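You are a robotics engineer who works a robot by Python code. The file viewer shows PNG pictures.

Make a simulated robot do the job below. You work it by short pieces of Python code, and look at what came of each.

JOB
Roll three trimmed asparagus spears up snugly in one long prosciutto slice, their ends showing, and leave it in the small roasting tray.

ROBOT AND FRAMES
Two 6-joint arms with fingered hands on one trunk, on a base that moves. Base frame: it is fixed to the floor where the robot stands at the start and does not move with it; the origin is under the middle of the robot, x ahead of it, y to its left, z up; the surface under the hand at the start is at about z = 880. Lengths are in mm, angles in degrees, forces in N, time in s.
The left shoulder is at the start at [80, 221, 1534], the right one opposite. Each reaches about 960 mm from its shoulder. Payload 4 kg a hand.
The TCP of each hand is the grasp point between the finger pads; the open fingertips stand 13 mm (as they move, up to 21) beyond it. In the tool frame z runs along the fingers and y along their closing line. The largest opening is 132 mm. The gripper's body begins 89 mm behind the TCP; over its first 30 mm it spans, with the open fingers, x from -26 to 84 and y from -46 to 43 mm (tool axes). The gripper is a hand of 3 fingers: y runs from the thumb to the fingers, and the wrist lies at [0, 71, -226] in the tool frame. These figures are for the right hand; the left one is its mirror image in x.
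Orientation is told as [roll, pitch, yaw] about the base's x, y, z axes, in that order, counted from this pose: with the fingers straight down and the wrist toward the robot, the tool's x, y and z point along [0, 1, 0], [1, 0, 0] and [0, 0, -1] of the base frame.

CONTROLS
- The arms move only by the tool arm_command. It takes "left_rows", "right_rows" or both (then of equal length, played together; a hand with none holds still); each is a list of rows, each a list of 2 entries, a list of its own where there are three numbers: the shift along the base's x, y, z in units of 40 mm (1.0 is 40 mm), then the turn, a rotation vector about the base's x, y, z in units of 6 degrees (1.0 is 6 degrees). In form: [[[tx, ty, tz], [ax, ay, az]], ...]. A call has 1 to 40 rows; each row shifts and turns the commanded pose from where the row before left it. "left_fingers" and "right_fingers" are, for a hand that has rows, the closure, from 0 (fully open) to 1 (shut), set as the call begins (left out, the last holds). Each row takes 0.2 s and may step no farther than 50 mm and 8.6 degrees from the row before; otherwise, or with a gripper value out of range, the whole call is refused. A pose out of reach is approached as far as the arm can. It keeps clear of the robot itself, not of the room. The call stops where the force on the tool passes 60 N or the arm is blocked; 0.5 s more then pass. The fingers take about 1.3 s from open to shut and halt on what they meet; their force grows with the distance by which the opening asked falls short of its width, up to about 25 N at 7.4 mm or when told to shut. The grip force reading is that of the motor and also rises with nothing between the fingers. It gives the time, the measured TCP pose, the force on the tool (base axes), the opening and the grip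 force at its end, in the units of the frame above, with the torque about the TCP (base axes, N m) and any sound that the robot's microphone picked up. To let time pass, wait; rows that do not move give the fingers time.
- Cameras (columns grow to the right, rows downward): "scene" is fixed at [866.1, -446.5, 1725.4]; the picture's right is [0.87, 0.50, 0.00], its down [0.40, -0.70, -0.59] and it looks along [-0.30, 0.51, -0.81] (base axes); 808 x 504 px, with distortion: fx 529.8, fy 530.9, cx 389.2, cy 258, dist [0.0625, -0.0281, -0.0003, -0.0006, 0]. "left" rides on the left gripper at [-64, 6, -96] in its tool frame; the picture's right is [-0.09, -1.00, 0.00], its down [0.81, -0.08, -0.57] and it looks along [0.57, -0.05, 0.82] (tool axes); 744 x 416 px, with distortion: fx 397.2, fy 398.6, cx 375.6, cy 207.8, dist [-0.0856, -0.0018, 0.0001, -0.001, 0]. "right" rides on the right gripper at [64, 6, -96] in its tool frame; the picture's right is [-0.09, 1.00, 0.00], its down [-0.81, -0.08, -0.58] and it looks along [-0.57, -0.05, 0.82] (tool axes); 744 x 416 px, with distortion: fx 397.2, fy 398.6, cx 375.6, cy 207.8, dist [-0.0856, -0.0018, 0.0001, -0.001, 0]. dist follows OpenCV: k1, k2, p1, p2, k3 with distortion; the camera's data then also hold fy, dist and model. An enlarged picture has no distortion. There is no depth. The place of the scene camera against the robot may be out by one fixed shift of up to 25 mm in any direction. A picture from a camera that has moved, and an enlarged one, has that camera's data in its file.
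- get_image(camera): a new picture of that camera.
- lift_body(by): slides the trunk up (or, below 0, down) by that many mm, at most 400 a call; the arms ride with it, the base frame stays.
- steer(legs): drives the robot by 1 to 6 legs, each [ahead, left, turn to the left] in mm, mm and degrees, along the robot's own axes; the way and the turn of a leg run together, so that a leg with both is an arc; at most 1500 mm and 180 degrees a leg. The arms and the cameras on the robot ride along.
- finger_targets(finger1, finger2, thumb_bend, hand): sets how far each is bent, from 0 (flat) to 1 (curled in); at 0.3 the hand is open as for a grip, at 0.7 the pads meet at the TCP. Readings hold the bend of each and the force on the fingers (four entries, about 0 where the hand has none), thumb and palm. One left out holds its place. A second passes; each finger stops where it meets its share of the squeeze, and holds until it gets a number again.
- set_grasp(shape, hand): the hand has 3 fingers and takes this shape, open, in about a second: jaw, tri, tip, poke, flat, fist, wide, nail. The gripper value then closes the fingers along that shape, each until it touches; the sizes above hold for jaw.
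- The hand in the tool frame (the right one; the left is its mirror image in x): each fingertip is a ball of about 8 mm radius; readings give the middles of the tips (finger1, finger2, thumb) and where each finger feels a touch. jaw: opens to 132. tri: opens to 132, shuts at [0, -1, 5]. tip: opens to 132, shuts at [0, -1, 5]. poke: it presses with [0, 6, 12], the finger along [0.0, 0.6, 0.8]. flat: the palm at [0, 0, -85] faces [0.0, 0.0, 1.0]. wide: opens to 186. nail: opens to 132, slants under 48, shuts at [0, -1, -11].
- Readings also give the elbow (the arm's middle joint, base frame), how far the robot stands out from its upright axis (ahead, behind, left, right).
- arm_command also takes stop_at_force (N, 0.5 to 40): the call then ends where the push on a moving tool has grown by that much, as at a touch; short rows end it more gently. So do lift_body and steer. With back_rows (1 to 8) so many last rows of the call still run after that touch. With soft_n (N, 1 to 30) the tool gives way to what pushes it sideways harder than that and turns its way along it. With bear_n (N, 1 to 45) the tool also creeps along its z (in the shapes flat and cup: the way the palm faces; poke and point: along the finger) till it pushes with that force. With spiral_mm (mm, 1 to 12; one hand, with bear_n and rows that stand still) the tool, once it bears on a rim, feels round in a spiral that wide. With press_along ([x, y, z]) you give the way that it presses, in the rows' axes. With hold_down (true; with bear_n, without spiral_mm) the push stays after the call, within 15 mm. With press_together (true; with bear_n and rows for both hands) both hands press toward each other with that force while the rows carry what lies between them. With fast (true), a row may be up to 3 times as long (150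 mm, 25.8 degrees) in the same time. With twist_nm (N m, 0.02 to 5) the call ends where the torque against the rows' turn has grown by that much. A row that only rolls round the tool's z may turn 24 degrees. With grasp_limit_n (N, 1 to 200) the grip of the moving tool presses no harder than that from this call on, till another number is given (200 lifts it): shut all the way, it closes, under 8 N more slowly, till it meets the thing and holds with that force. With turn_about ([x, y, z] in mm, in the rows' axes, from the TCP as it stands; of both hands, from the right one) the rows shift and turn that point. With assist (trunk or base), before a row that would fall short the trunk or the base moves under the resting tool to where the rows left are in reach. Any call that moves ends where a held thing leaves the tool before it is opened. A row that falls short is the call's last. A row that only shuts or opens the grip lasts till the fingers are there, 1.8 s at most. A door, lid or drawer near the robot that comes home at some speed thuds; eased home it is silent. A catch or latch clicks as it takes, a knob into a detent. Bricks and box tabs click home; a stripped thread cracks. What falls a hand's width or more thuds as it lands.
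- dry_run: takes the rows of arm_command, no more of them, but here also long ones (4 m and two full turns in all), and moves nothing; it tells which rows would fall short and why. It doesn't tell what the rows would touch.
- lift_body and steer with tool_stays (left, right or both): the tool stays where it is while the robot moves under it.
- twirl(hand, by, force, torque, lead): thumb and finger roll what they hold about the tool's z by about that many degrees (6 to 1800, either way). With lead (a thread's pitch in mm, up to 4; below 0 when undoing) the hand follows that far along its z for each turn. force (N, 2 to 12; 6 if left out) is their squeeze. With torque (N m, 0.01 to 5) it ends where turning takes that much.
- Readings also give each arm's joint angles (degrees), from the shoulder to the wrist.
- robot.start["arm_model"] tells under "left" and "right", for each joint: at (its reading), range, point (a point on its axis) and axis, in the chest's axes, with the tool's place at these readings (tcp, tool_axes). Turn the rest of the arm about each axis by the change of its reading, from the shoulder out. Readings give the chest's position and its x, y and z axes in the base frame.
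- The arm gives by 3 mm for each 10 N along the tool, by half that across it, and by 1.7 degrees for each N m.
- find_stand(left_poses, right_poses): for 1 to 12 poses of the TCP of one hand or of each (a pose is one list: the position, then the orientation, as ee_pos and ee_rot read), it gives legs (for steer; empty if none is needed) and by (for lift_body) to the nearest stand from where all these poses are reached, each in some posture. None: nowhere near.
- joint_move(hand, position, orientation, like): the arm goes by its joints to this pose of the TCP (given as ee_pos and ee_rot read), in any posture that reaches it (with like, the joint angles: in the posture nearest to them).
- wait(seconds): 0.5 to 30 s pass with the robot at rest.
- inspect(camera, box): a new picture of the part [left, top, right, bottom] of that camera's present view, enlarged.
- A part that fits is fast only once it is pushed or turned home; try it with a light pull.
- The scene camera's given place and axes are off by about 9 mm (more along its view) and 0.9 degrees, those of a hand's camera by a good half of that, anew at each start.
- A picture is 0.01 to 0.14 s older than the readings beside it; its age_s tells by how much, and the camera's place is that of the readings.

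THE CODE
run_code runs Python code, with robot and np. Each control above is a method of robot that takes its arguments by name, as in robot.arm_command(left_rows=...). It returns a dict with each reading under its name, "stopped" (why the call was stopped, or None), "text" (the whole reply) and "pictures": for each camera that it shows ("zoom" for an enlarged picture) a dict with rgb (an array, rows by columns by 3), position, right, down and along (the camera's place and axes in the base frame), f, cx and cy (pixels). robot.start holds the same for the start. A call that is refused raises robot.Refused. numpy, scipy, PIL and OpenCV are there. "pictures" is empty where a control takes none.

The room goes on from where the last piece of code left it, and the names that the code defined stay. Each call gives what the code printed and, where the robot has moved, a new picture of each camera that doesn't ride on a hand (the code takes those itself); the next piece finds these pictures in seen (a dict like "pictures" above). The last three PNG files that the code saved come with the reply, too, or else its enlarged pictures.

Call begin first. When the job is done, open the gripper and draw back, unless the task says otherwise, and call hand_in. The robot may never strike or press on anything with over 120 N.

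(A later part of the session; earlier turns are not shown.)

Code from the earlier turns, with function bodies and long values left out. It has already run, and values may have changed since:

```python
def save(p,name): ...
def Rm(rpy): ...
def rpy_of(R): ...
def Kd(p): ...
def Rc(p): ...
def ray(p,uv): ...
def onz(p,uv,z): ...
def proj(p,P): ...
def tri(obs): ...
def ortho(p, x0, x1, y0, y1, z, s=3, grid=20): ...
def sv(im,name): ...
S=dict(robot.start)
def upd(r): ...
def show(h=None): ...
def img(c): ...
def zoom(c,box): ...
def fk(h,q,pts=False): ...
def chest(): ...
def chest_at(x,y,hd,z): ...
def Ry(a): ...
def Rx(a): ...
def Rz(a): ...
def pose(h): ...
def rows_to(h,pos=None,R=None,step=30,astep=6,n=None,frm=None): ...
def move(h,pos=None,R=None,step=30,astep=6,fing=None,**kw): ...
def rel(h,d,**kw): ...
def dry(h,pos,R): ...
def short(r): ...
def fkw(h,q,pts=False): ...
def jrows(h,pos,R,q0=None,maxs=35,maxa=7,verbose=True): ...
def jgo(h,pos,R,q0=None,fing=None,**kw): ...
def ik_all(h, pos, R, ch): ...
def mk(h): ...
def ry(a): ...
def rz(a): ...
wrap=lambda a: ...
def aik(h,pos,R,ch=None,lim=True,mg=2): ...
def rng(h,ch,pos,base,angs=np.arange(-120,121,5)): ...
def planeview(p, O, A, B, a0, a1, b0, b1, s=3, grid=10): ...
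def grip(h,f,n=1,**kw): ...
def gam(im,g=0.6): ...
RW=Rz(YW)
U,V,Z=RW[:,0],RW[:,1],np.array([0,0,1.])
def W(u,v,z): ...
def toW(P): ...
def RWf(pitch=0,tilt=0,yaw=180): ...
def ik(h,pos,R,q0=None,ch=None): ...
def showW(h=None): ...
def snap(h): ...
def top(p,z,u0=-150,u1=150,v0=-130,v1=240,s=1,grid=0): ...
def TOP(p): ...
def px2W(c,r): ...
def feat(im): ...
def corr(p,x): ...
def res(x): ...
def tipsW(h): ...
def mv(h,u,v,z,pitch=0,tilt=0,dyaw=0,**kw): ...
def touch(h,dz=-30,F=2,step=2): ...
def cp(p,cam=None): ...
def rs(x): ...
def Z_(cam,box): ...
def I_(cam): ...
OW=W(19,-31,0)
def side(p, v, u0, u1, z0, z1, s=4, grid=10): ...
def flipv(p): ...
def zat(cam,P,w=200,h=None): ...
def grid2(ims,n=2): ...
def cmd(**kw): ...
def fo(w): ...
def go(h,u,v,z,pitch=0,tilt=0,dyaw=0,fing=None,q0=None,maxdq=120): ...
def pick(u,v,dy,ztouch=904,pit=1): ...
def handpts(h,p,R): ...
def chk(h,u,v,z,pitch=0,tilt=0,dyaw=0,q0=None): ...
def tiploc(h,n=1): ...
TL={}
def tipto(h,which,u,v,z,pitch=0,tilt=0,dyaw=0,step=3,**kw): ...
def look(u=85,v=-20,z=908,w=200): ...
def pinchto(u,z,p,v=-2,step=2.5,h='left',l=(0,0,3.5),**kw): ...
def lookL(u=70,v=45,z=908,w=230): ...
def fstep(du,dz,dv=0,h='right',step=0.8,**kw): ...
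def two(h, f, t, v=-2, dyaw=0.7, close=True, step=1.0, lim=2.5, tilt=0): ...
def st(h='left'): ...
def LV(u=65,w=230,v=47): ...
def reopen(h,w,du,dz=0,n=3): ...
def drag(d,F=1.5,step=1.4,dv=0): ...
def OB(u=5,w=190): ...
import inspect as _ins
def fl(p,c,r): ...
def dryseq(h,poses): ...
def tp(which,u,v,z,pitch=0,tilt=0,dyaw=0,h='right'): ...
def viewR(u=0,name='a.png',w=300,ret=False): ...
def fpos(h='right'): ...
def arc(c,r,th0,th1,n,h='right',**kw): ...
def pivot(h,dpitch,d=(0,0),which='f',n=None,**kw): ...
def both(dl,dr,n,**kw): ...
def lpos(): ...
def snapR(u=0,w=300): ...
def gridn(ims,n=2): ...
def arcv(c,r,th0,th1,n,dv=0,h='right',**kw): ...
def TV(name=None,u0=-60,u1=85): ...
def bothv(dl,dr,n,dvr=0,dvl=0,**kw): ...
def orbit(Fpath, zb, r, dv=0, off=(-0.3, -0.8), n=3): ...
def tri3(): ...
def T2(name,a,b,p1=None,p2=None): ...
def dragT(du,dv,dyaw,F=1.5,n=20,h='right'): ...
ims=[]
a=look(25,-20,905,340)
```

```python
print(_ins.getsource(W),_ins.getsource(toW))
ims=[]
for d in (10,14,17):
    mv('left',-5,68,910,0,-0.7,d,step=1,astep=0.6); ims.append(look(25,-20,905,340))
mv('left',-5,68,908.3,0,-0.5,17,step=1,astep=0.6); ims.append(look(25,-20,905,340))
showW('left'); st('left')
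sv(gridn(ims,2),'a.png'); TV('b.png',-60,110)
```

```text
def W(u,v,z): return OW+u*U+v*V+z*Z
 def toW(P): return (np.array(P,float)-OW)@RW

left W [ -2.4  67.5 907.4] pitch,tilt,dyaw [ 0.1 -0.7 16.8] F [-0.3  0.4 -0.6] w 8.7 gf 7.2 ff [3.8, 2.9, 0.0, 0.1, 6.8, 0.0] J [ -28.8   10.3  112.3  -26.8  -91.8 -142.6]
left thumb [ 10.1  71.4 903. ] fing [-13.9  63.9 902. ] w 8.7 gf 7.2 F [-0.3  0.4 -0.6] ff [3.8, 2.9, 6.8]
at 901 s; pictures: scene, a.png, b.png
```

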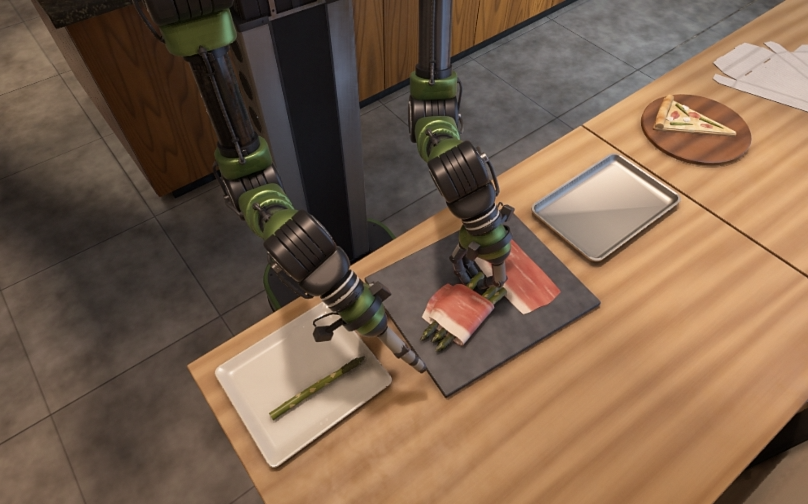

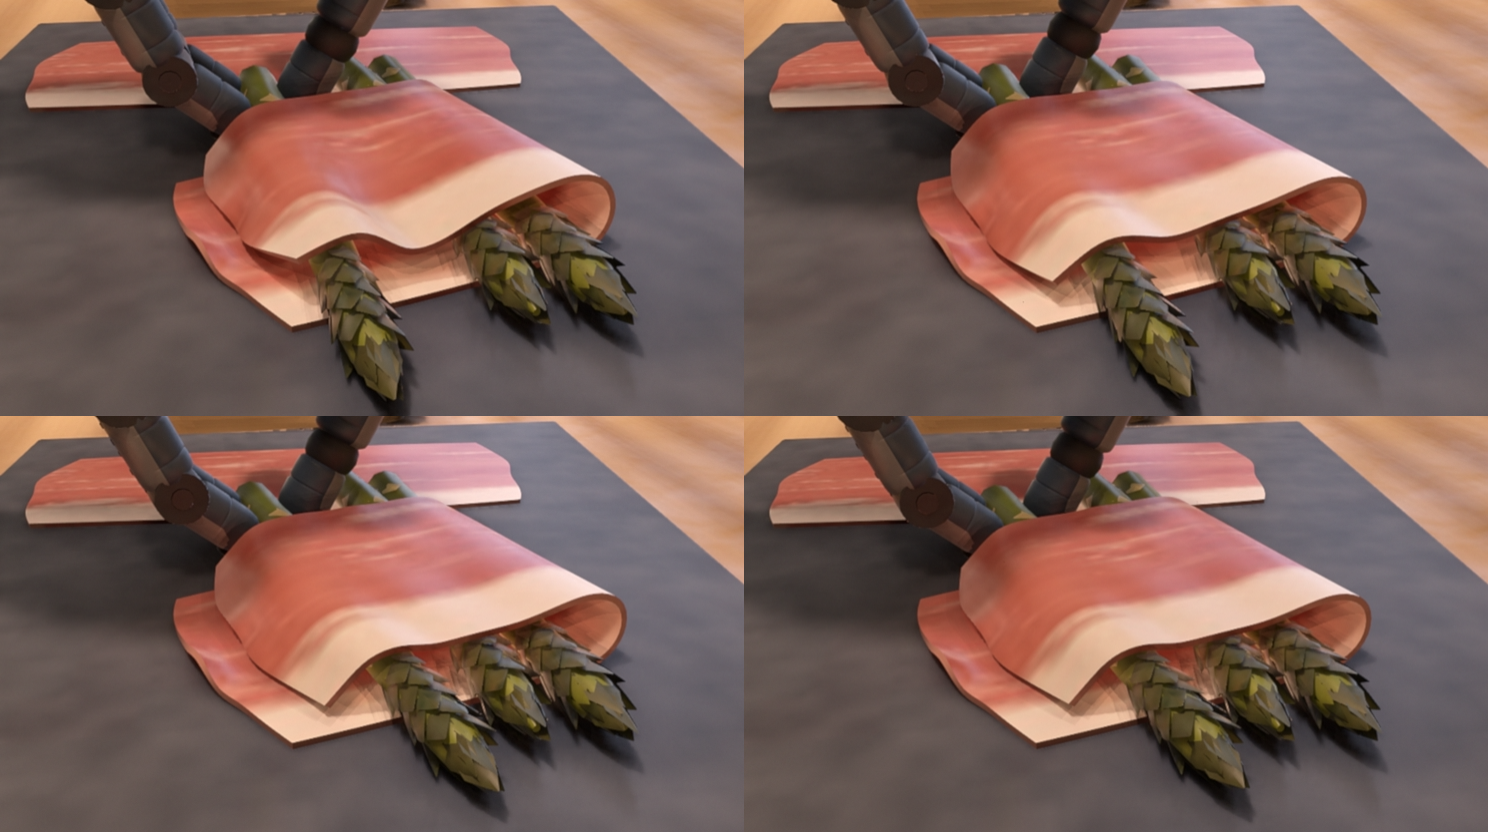

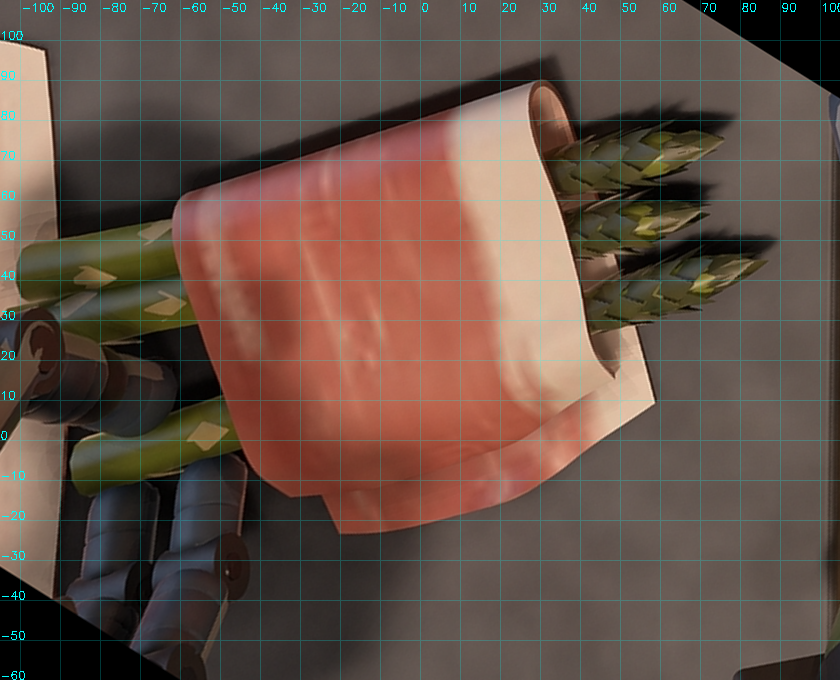

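```python
OW0,U0,V0,RW0=OW.copy(),U.copy(),V.copy(),RW.copy()
def setframe(u,v,ang):
    global OW,U,V,RW
    OW=OW0+u*U0+v*V0; RW=RW0@Rz(ang); U=RW[:,0].copy(); V=RW[:,1].copy()
setframe(5.3,-1.2,16); print(U,V,RW)
showW(); st('left')
TV('a.png',-60,90)
TL['right']=tiploc('right')
print(dryseq('right',[(W(100,-70,965),RWf(-3,8,180-12)),tp('f',52,0,935,-3,0,-7),tp('f',52,0,917,-3,0,-7),tp('f',25,0,917,-3,0,-7)]))
```

```text
[ 1.  -0.2  0. ] [0.2 1.  0. ] [[ 1.   0.2  0. ]
 [-0.2  1.   0. ]
 [ 0.   0.   1. ]]
left W [ 11.5  68.1 907.4] pitch,tilt,dyaw [ 0.3 -0.6  0.8] F [-0.2  0.5 -0.6] w 8.7 gf 7.2 ff [3.8, 2.9, 0.0, 0.1, 6.8, 0.0] J [ -28.8   10.3  112.3  -26.8  -91.8 -142.6]
right W [ -14.6 -120.7  950. ] pitch,tilt,dyaw [-13.2  25.4 -22.9] F [ 0.  -0.2 -0.1] w 131.6 gf 0.1 ff [0.0, 0.1, 0.0, 0.0, 0.0, 0.1] J [   4.3    5.3  121.1   21.2  -80.6 -164.3]
left thumb [ 24.6  68.5 903. ] fing [ -0.5  67.9 902. ] w 8.7 gf 7.2 F [-0.2  0.5 -0.6] ff [3.8, 2.9, 6.8]
3 5 6 7 right hand would fall short: row 7 (row 7: the arm would meet the other arm; short by 15.0 mm and 0.0 degrees; the last pose is in reach with the trunk moved by -50.0 mm; with assist the robot looks for a place from which the rows are in reach)
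right fingertips at the last pose, as now bent (base frame): [[726.0, 0.0, 918.0], [733.0, 23.0, 917.0], [870.0, -37.0, 926.0]]
at 901 s; pictures: scene, a.png
```

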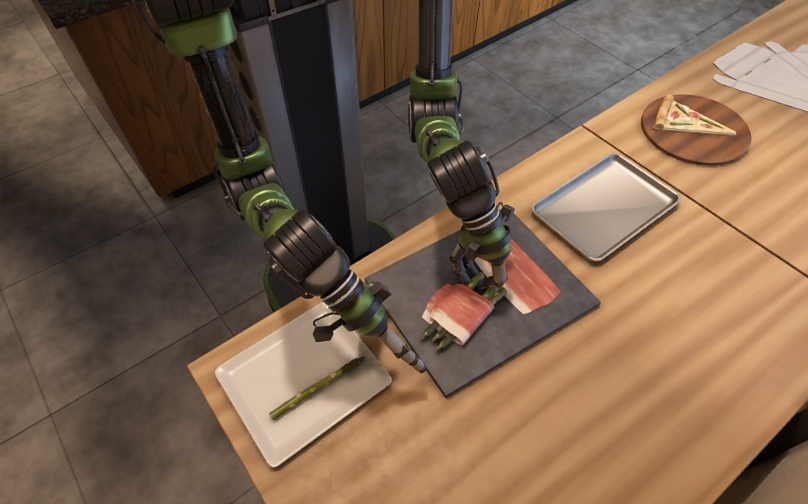

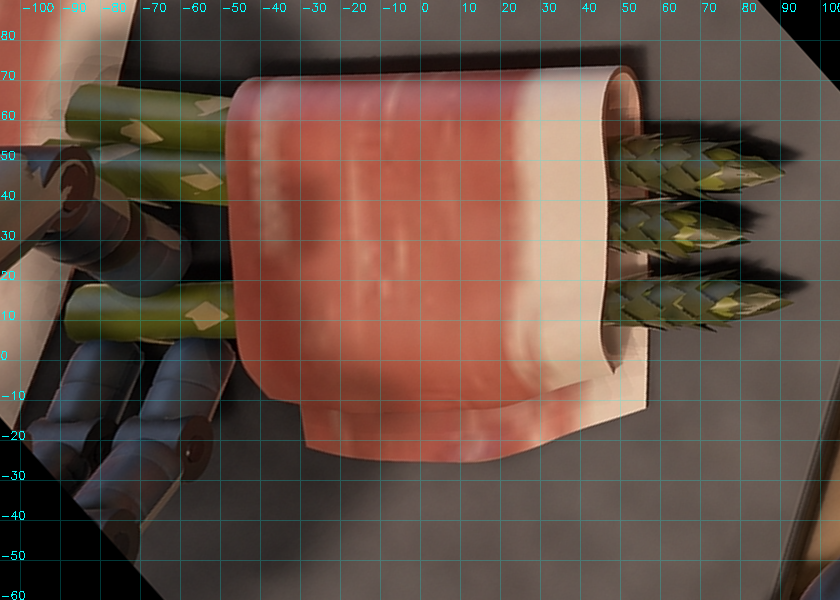

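```python
def ok(h,path):
    rows=[];cur=pose(h)
    for P,R in path:
        rows+=rows_to(h,P,R,45,8,frm=cur); cur=(P,R)
    t=robot.dry_run(**{h+'_rows':rows[:40]})['text']; return len(rows),t.split('\n')[0][:170]
for pit,dy in [(5,-10),(5,-8),(4,-12),(2,-10)]:
    print(pit,dy,ok('right',[(W(100,-70,965),RWf(-3,8,180-12)),tp('f',52,0,935,pit,0,dy),tp('f',52,0,917,pit,0,dy),tp('f',22,0,917,pit,0,dy)]))
TLo=TL['right'].copy(); TL['right']=np.array([[12,39.6,4.7],[-11.6,40.1,4.7],[0.3,-40.4,3.3]])
for pit,dy in [(-38,0),(-45,0),(-45,-5)]:
    print(pit,dy,ok('right',[(W(-10,-100,960),RWf(-15,25,180-15)),tp('f',-45,-40,945,pit,18,-8),tp('f',-30,-4,932,pit,0,dy),tp('f',-5,-4,906,pit,0,dy),tp('f',15,-4,906,pit,0,dy)]))
TL['right']=TLo
```

```text
5 -10 (7, 'every row is in reach')
5 -8 (7, 'every row is in reach')
4 -12 (7, 'every row is in reach')
2 -10 (7, 'every row is in reach')
-38 0 (11, 'right hand would fall short: row 4, 5, 6 (row 4: joint 6 at its end (1 is at the shoulder); short by 11.0 mm and 7.0 degrees; another posture of the arm reaches the last ')
-45 0 (12, 'right hand would fall short: row 4, 5, 6, 7 (row 4: joint 6 at its end (1 is at the shoulder); short by 9.0 mm and 7.0 degrees; another posture of the arm reaches the las')
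-45 -5 (12, 'right hand would fall short: row 4, 5, 6, 7 (row 4: joint 6 at its end (1 is at the shoulder); short by 9.0 mm and 7.0 degrees; another posture of the arm reaches the las')
at 901 s; pictures: scene
```

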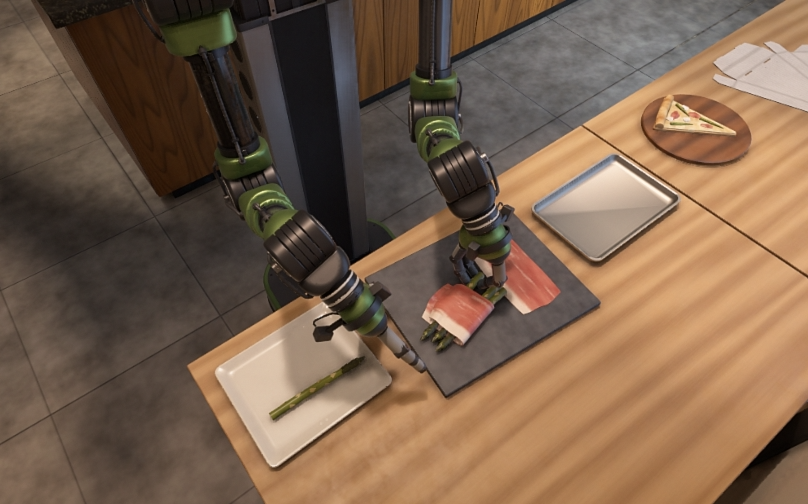

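```python
for P,R in [(W(100,-70,965),RWf(-3,8,180-12)),tp('f',54,-2,932,4,0,-9),tp('f',54,-2,921,4,0,-9)]: move('right',P,R,step=10,astep=4)
touch('right',-7,1.0,1); st('right')
mv('left',8,68,908.3,0,-0.5,1,step=0.8)
drag(-13,F=1.3,step=1.0)
im=[I_('left')['rgb'],flipv(I_('right'))]
mv('left',3,68,908.3,0,-0.5,1,step=0.8)
drag(-13,F=1.3,step=1.0); st('left')
im+=[I_('left')['rgb'],flipv(I_('right'))]
sv(gridn(im,2),'a.png'); TV('b.png',-60,90)
```

```text
NOTE: ["stopped in row 7 (right hand): the force on the tool changed by as much as was asked; the commanded pose now lies on the row's line, as far along as the tool go"]
right thumb [200.5 -27.3 909. ] fing [ 54.   -4.1 918.3] w 131.6 gf 0.1 F [0.  0.3 0.8] ff [0.0, 0.0, 0.0]
right thumb [188.  -26.8 907.9] fing [ 41.7  -3.8 917.2] w 131.4 gf 0.1 F [-1.1  0.5  0.1] ff [0.0, 0.0, 0.1]
right thumb [172.6 -26.4 908.2] fing [ 26.3  -3.1 917.9] w 131.9 gf 0.1 F [0.3 0.9 0.4] ff [0.0, 0.1, 0.0]
left thumb [ 16.4  68.2 904.9] fing [ -9.5  67.3 903.8] w 10.2 gf 6.9 F [ 0.8  0.3 -0.3] ff [4.4, 3.7, 8.0]
at 919 s; pictures: scene, a.png, b.png
```

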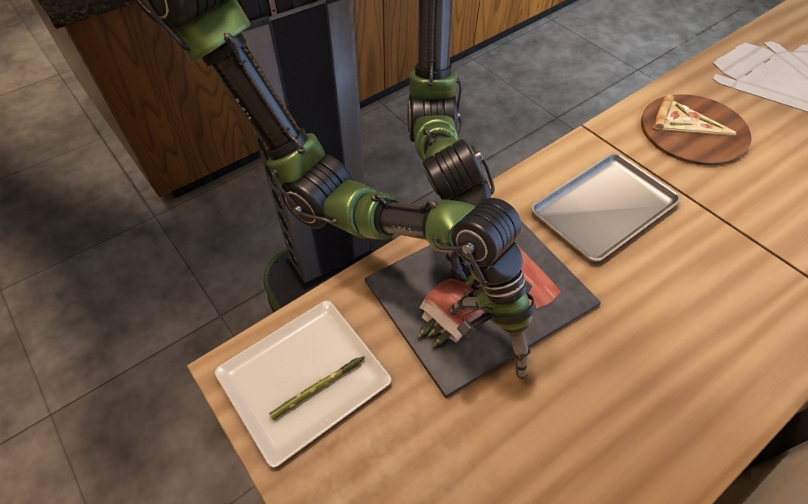

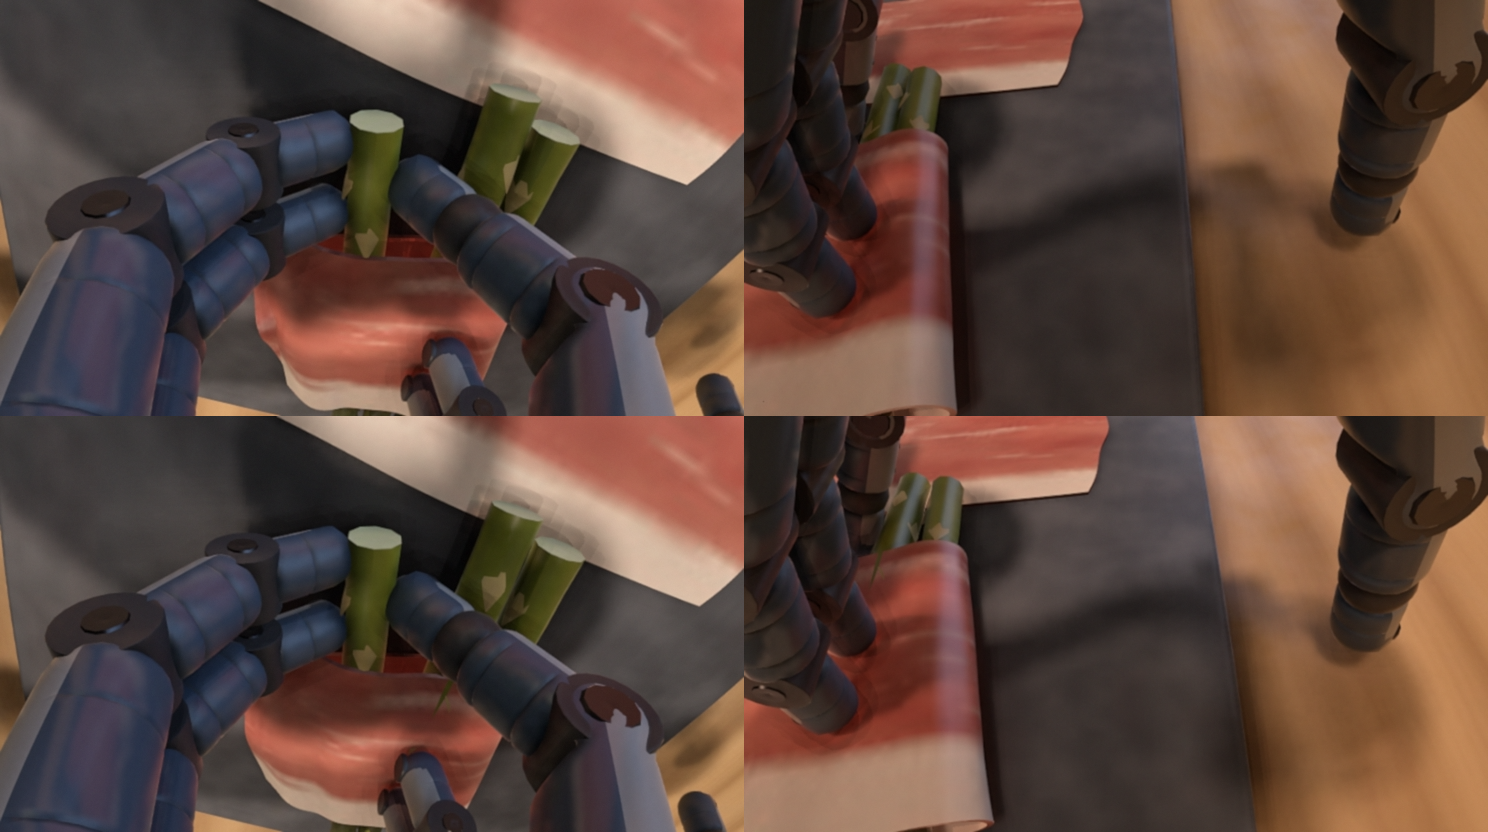

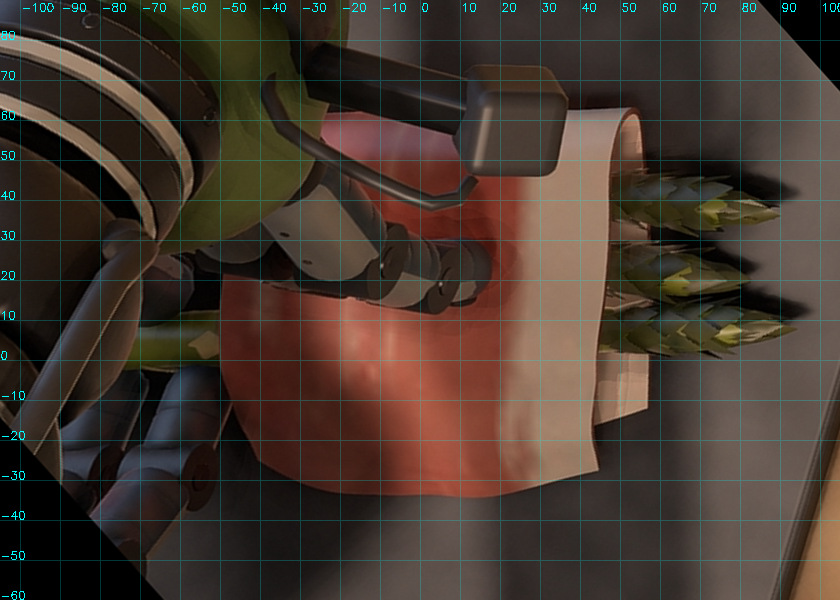

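```python
rel('right',[0,0,25],step=5)
mv('right',70,-80,970,0,12,-15,step=15)
mv('right',0,-122,950,-10,26,-22,step=14,astep=4,fing=fo(64))
c=toW(pose('left')[0]); mv('left',c[0],68,911.5,0,-2,1,step=0.8,astep=0.5); st('left')
ps=Z_('scene',[405,300,475,355]); pr=zat('right',W(10,-50,905),340)
sv(ps['rgb'],'a.png'); sv(flipv(pr),'b.png'); TV('c.png',-60,90)
```

```text
left thumb [ 15.3  67.2 907.5] fing [-10.7  66.5 906.4] w 10.3 gf 7.1 F [-0.4 -0.3 -0.6] ff [4.4, 3.7, 8.0]
at 926 s; pictures: scene, a.png, b.png, c.png
```

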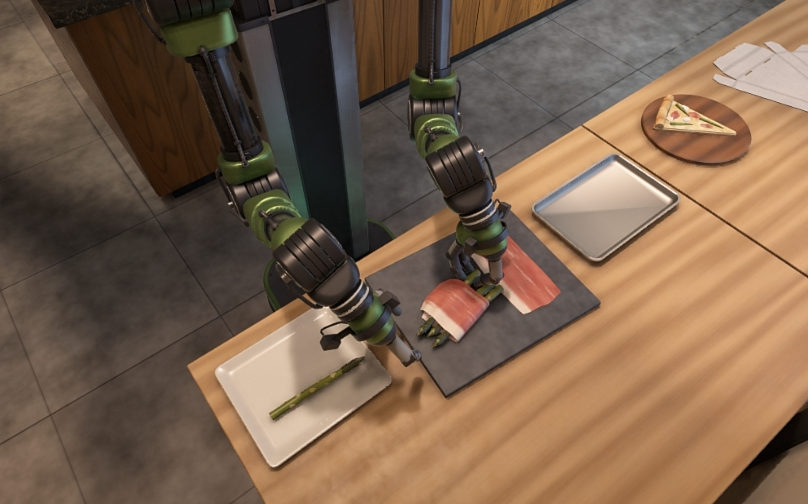

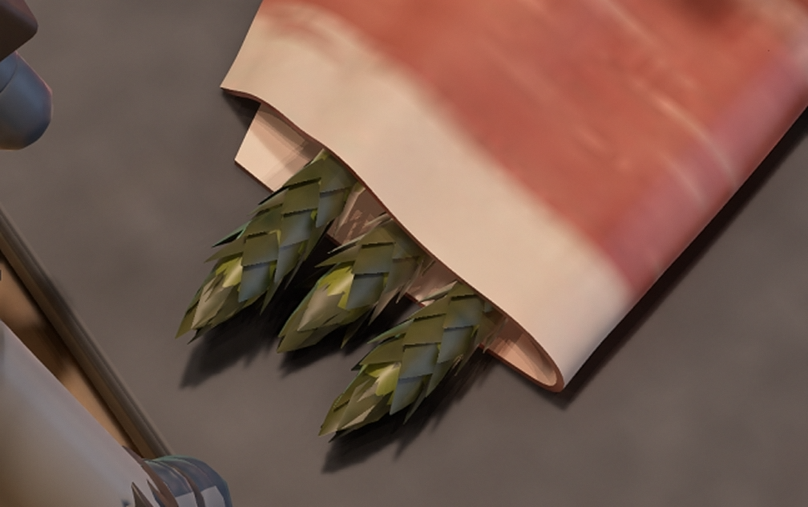

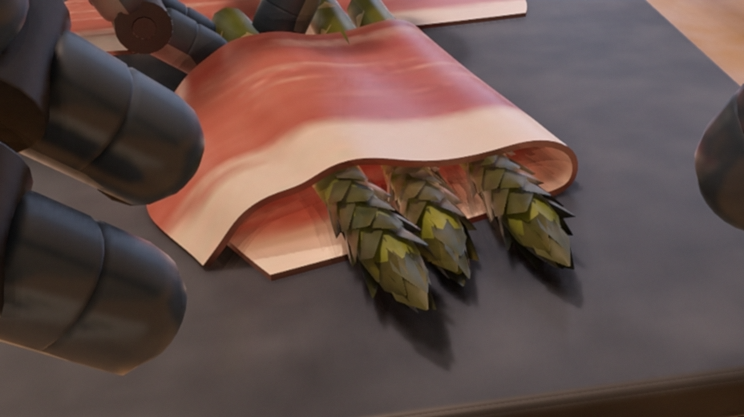

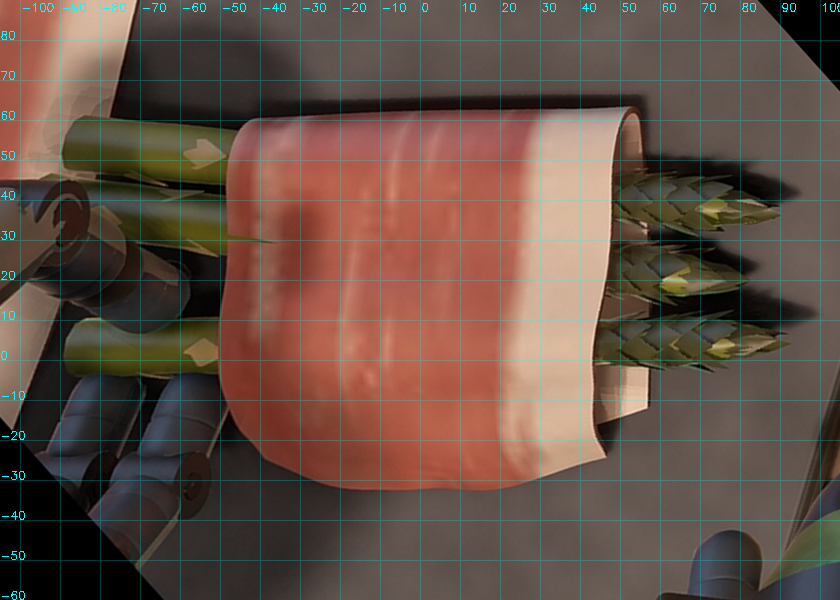

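```python
T2('Ftip',(181,336),(425,308)); T2('corner',(221,88),(205,265)); T2('tail',(236,159),(271,277)); T2('Mtip',(280,349),(465,283)); T2('Rtip',(323,434),(570,265))
TL['right']=tiploc('right')
path=[(W(-15,-100,962),RWf(-22,20,180-22)),tp('f',-45,-40,948,-40,12,-14),tp('f',-34,-4,935,-40,0,-2),tp('f',-22,-3,922,-40,0,0),tp('f',-11,-3,907,-40,0,0),tp('f',-6,-3,932,-40,0,0)]
print(ok('right',path))
for P,R in path[:4]: move('right',P,R,step=10,astep=4)
st('right'); showW('right')
sv(gridn([flipv(I_('right')),I_('left')['rgb']],2),'c.png')
```

```text
Ftip [  4.6 -91.1 907.6] 0.7
corner [-28.1 -40.2 895.6] 0.6
tail [-15.9 -49.9 894.7] 0.8
Mtip [ 17.8 -77.9 899.9] 0.9
Rtip [ 36.  -87.9 904.6] 1.0
(11, 'every row is in reach')
right thumb [ 38.7  -2.5 974.4] fing [-22.5  -2.4 922.5] w 64.8 gf 0.1 F [0.  0.4 0.1] ff [0.0, 0.1, 0.0]
right W [  4.8  -2.5 951.5] pitch,tilt,dyaw [-39.7   0.1   0.3] F [0.  0.4 0.1] w 64.8 gf 0.1 ff [0.0, 0.1, 0.0, 0.1, 0.0, 0.0] J [ -28.   -11.6  126.8  -19.6  -37.3 -162.2]
at 932 s; pictures: scene, c.png
```

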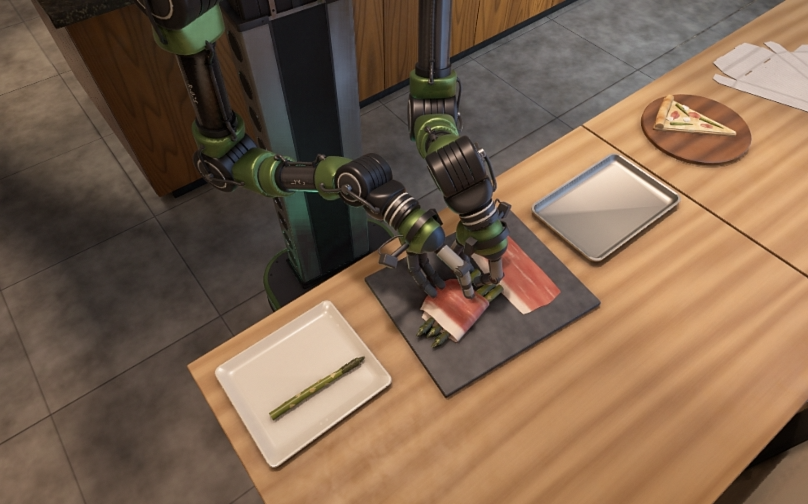

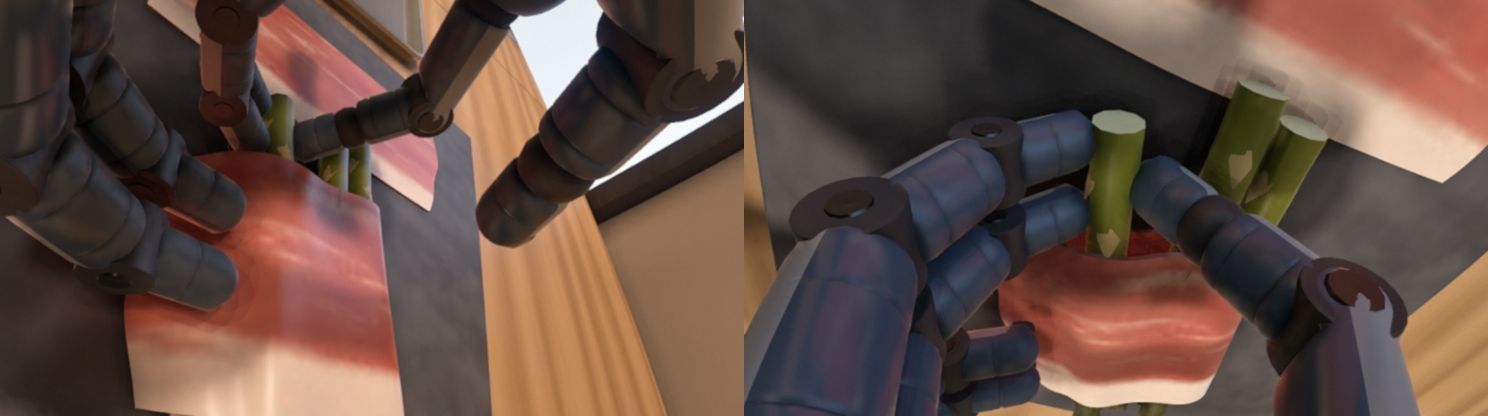

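```python
c=fpos(); fstep(-21-c[0],914-c[1],step=1.5)
c=fpos(); fstep(-11.3-c[0],911-c[1],step=0.8); print(S['left_finger forces'][:2])
ims=tri3()
l=lpos(); print(l)
off=(1.0,0.0)
orbit([(l[0],l[1]+3),(l[0]+0.5,l[1]+7),(l[0]+1.5,l[1]+11),(l[0]+2.5,l[1]+15)],[l[1]+5,l[1]+7,l[1]+11,l[1]+15],14.3,dv=-2,off=off)
ims+=tri3()
orbit([(l[0]+3.5,l[1]+19),(l[0]+4.5,l[1]+23),(l[0]+5.5,l[1]+27)],[l[1]+19,l[1]+23,l[1]+27],14.3,dv=-2,off=off)
ims+=tri3()
sv(gridn(ims,2),'a.png'); sv(flipv(I_('right')),'c.png')
```

```text
fing [-21.7  -3.7 913.8] F [-0.   0.2 -0.6] ff [0.0, 0.0]
fing [-12.1  -5.6 911.3] F [-0.4  0.1 -0.2] ff [0.0, 0.0]
[4.6, 3.3]
[  2.4 906.9]
F [  4.4 919.7] ball [ -7.6 921.7] r 13.1 th 81 [-0.5 -0.7 -0.4] [4.6, 3.0]
F [  8.8 934.8] ball [ -4.2 933.9] r 14.0 th 94 [-0.9 -0.1 -0.5] [4.3, 3.5]
at 944 s; pictures: scene, a.png, c.png
```

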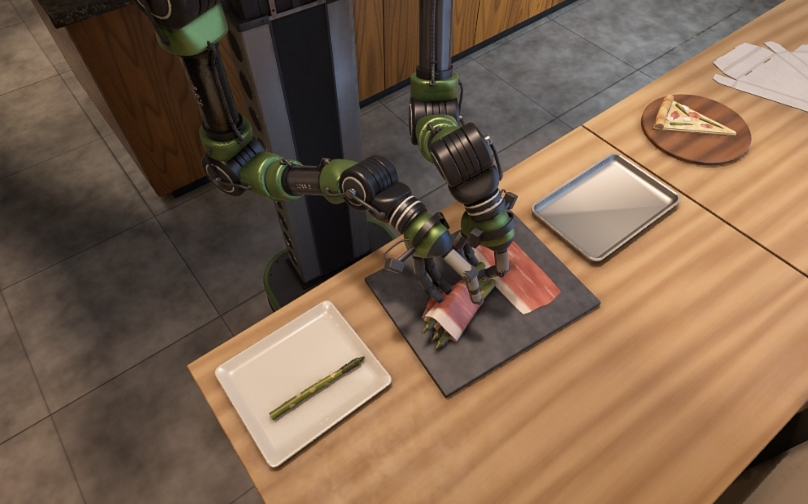

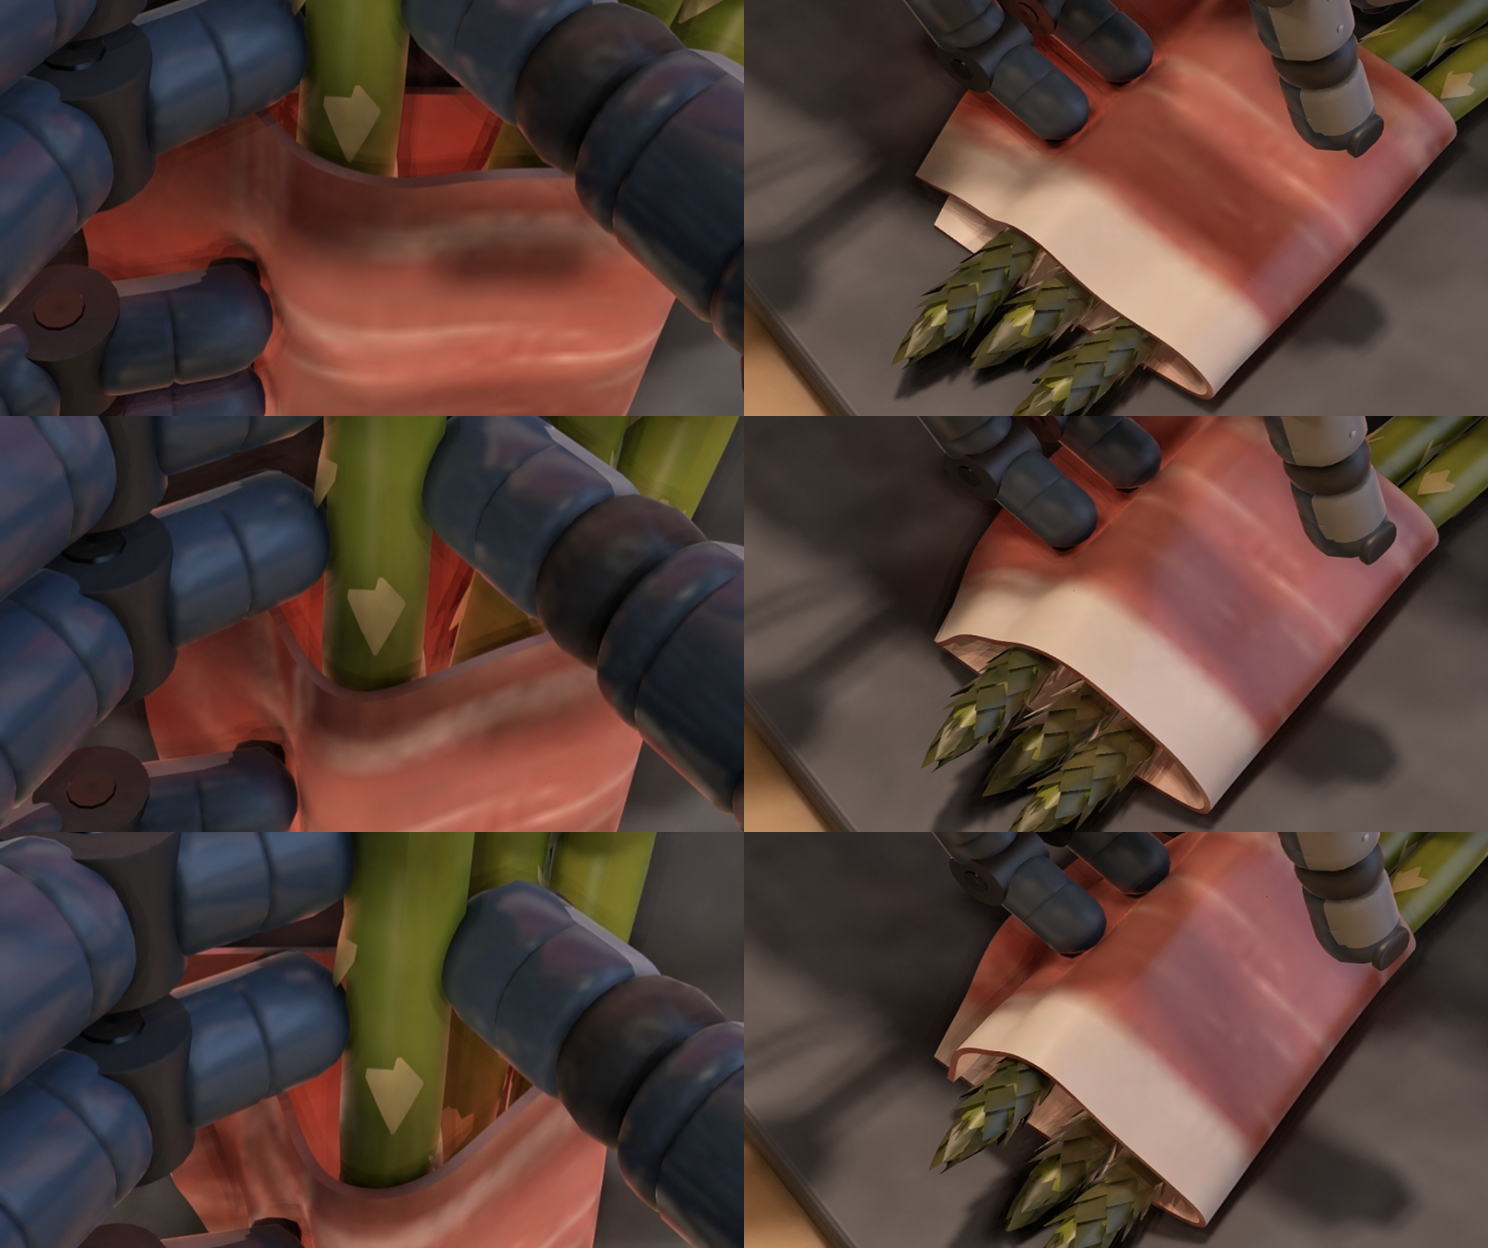

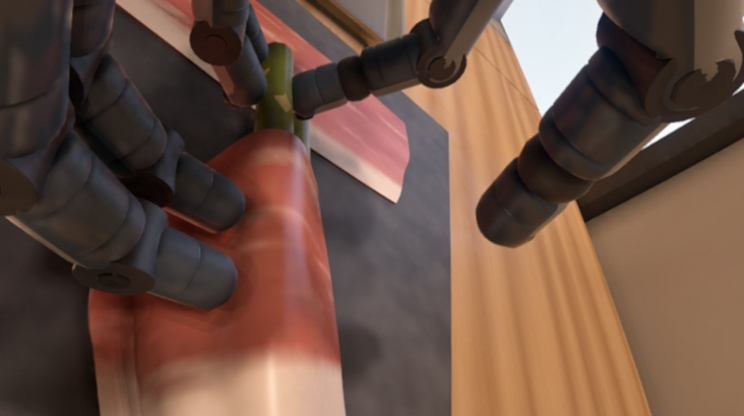

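```python
ps=Z_('scene',[405,290,475,345]); sv(ps['rgb'],'a.png')
for z in (915,920,925,930,935):
    print(z,[np.round(proj(ps,W(u,-90,z))[0]) for u in (6,10,14)])
pl=I_('left'); sv(pl['rgb'],'b.png')
for z in (920,925,930,935): print(z,[np.round(proj(pl,W(u,45,z))[0]) for u in (9,)])
```

```text
915 [array([192., 414.]), array([209., 428.]), array([225., 441.])]
920 [array([193., 402.]), array([210., 415.]), array([226., 428.])]
925 [array([194., 389.]), array([211., 402.]), array([227., 415.])]
930 [array([195., 376.]), array([212., 389.]), array([228., 403.])]
935 [array([196., 363.]), array([213., 376.]), array([230., 390.])]
920 [array([363., 216.])]
925 [array([362., 225.])]
930 [array([362., 235.])]
935 [array([361., 246.])]
at 948 s; pictures: a.png, b.png
```

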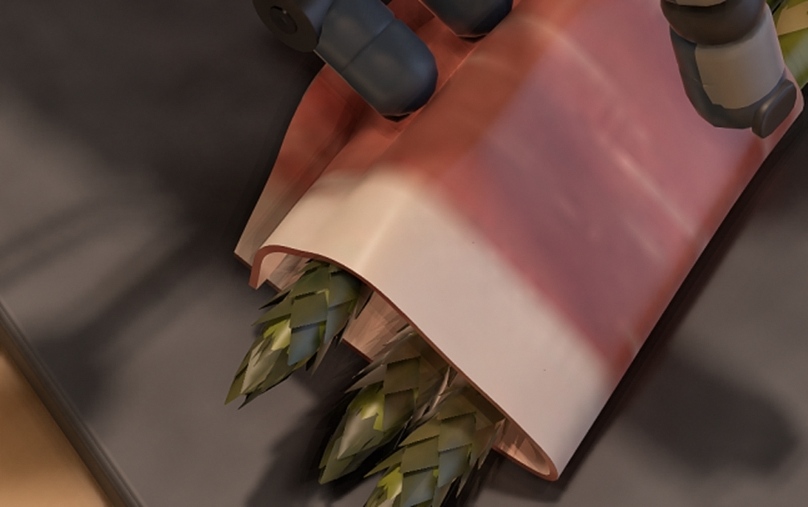

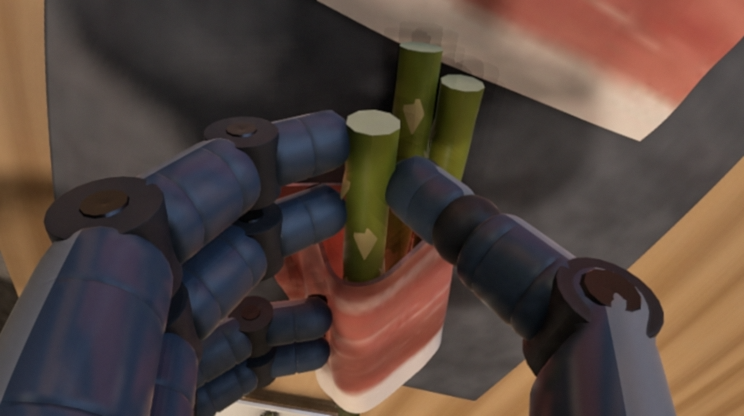

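```python
fstep(-10,1,step=1.5); ims=tri3()
c=fpos(); fstep(-36-c[0],-6,dv=6,step=3); c=fpos(); fstep(-36-c[0],905.5-c[1],step=3)
ims+=tri3(); sv(gridn(ims,2),'a.png'); sv(flipv(I_('right')),'c.png'); TV('b.png',-60,90); st('right')
```

```text
fing [-15.   -7.2 932.9] F [ 0.5 -0.2  0.2] ff [0.0, 0.0]
fing [-35.6  -2.8 927.6] F [-0.1 -0.  -0.8] ff [0.0, 0.1]
fing [-38.2  -1.5 907.6] F [ 0.9  0.6 -0.7] ff [0.1, 0.0]
right thumb [ 23.   -1.3 959.5] fing [-38.2  -1.5 907.6] w 64.8 gf 0.0 F [ 0.9  0.6 -0.7] ff [0.1, 0.0, 0.0]
at 957 s; pictures: scene, a.png, c.png, b.png
```

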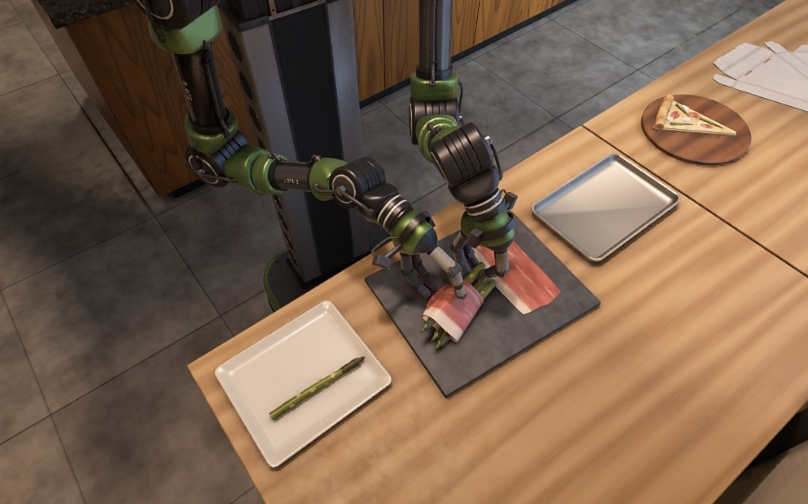

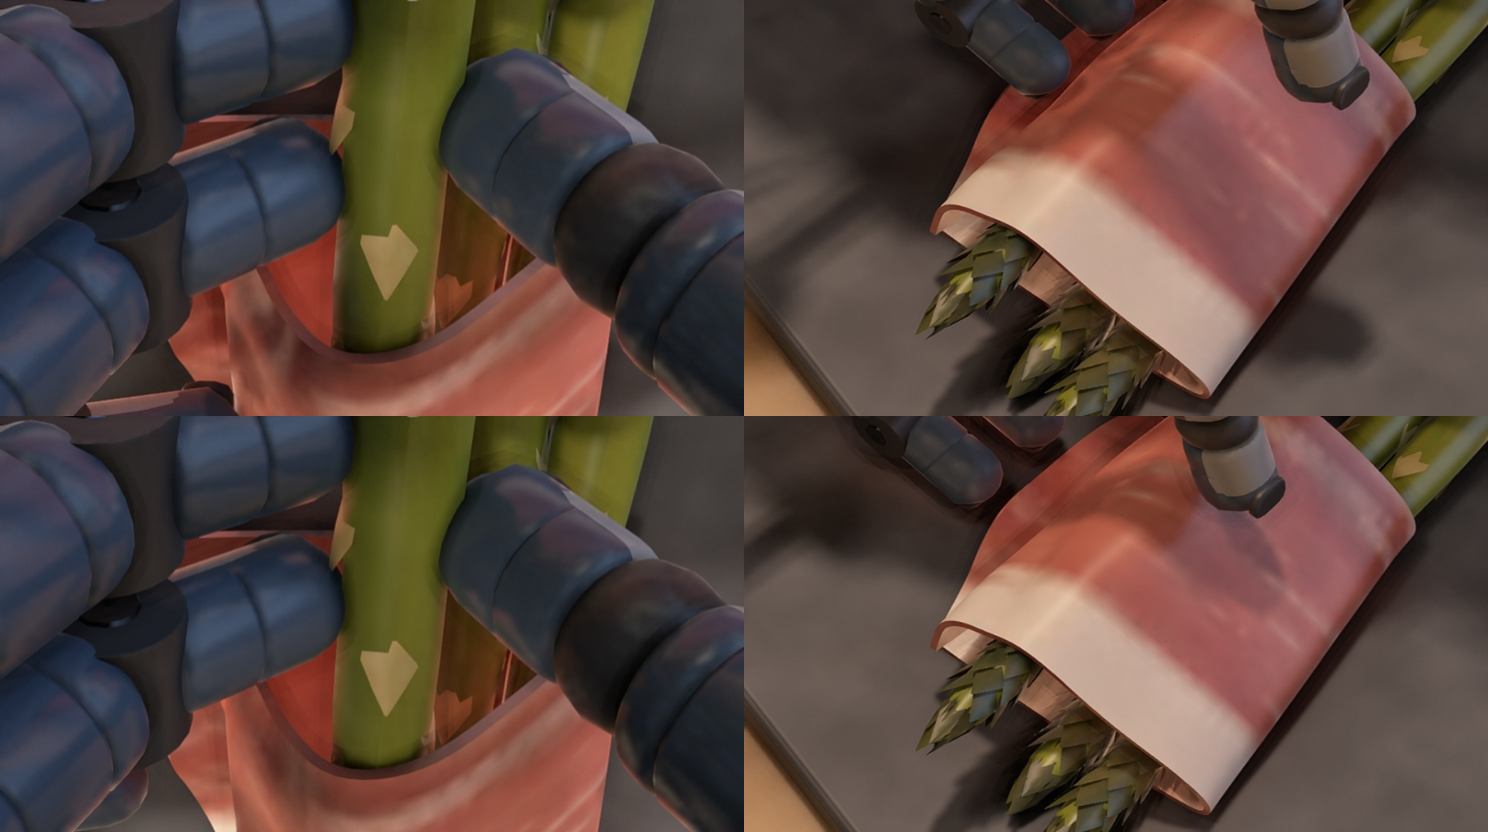

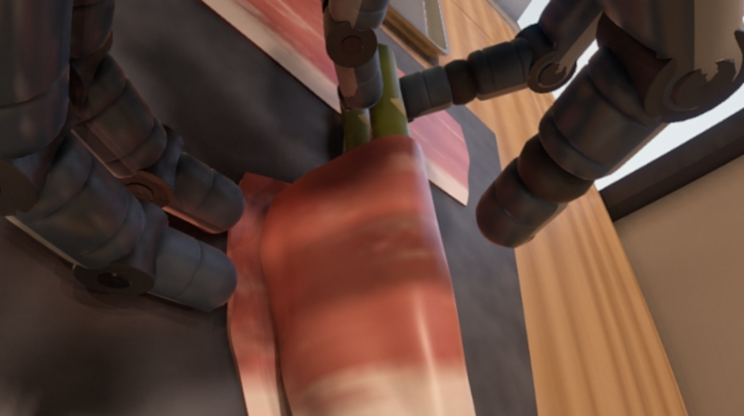

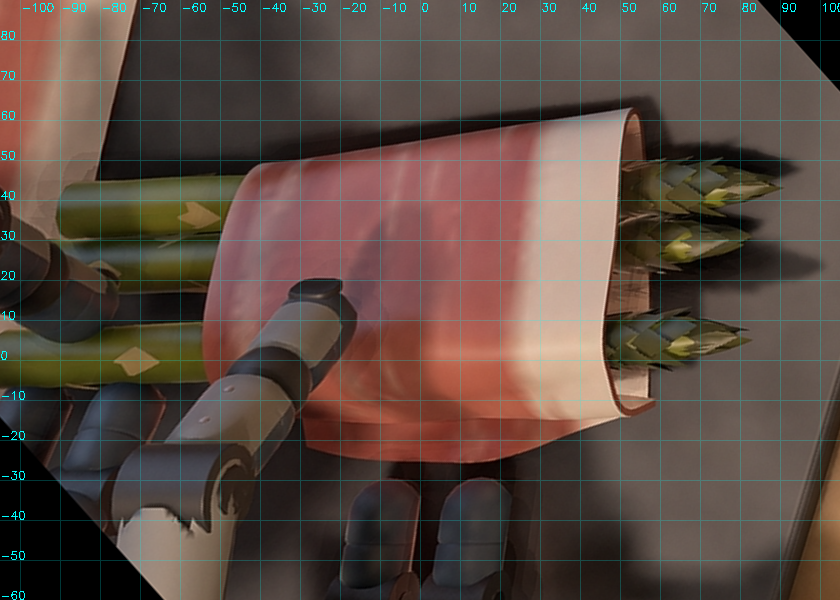

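```python
c=fpos(); fstep(-18-c[0],905.8-c[1],step=1.2); ims=tri3()+[flipv(I_('right'))]
c=fpos(); fstep(-6-c[0],905.3-c[1],step=1.0); ims+=tri3()+[flipv(I_('right'))]
sv(gridn([ims[0],ims[3],ims[1],ims[4],ims[2],ims[5]],2),'a.png')
```

```text
fing [-16.7  -1.2 903.9] F [-0.4  0.  -0.9] ff [0.0, 0.0]
fing [ -7.8  -1.3 904.9] F [-0.1 -0.8  0. ] ff [0.1, 0.0]
at 963 s; pictures: scene, a.png
```

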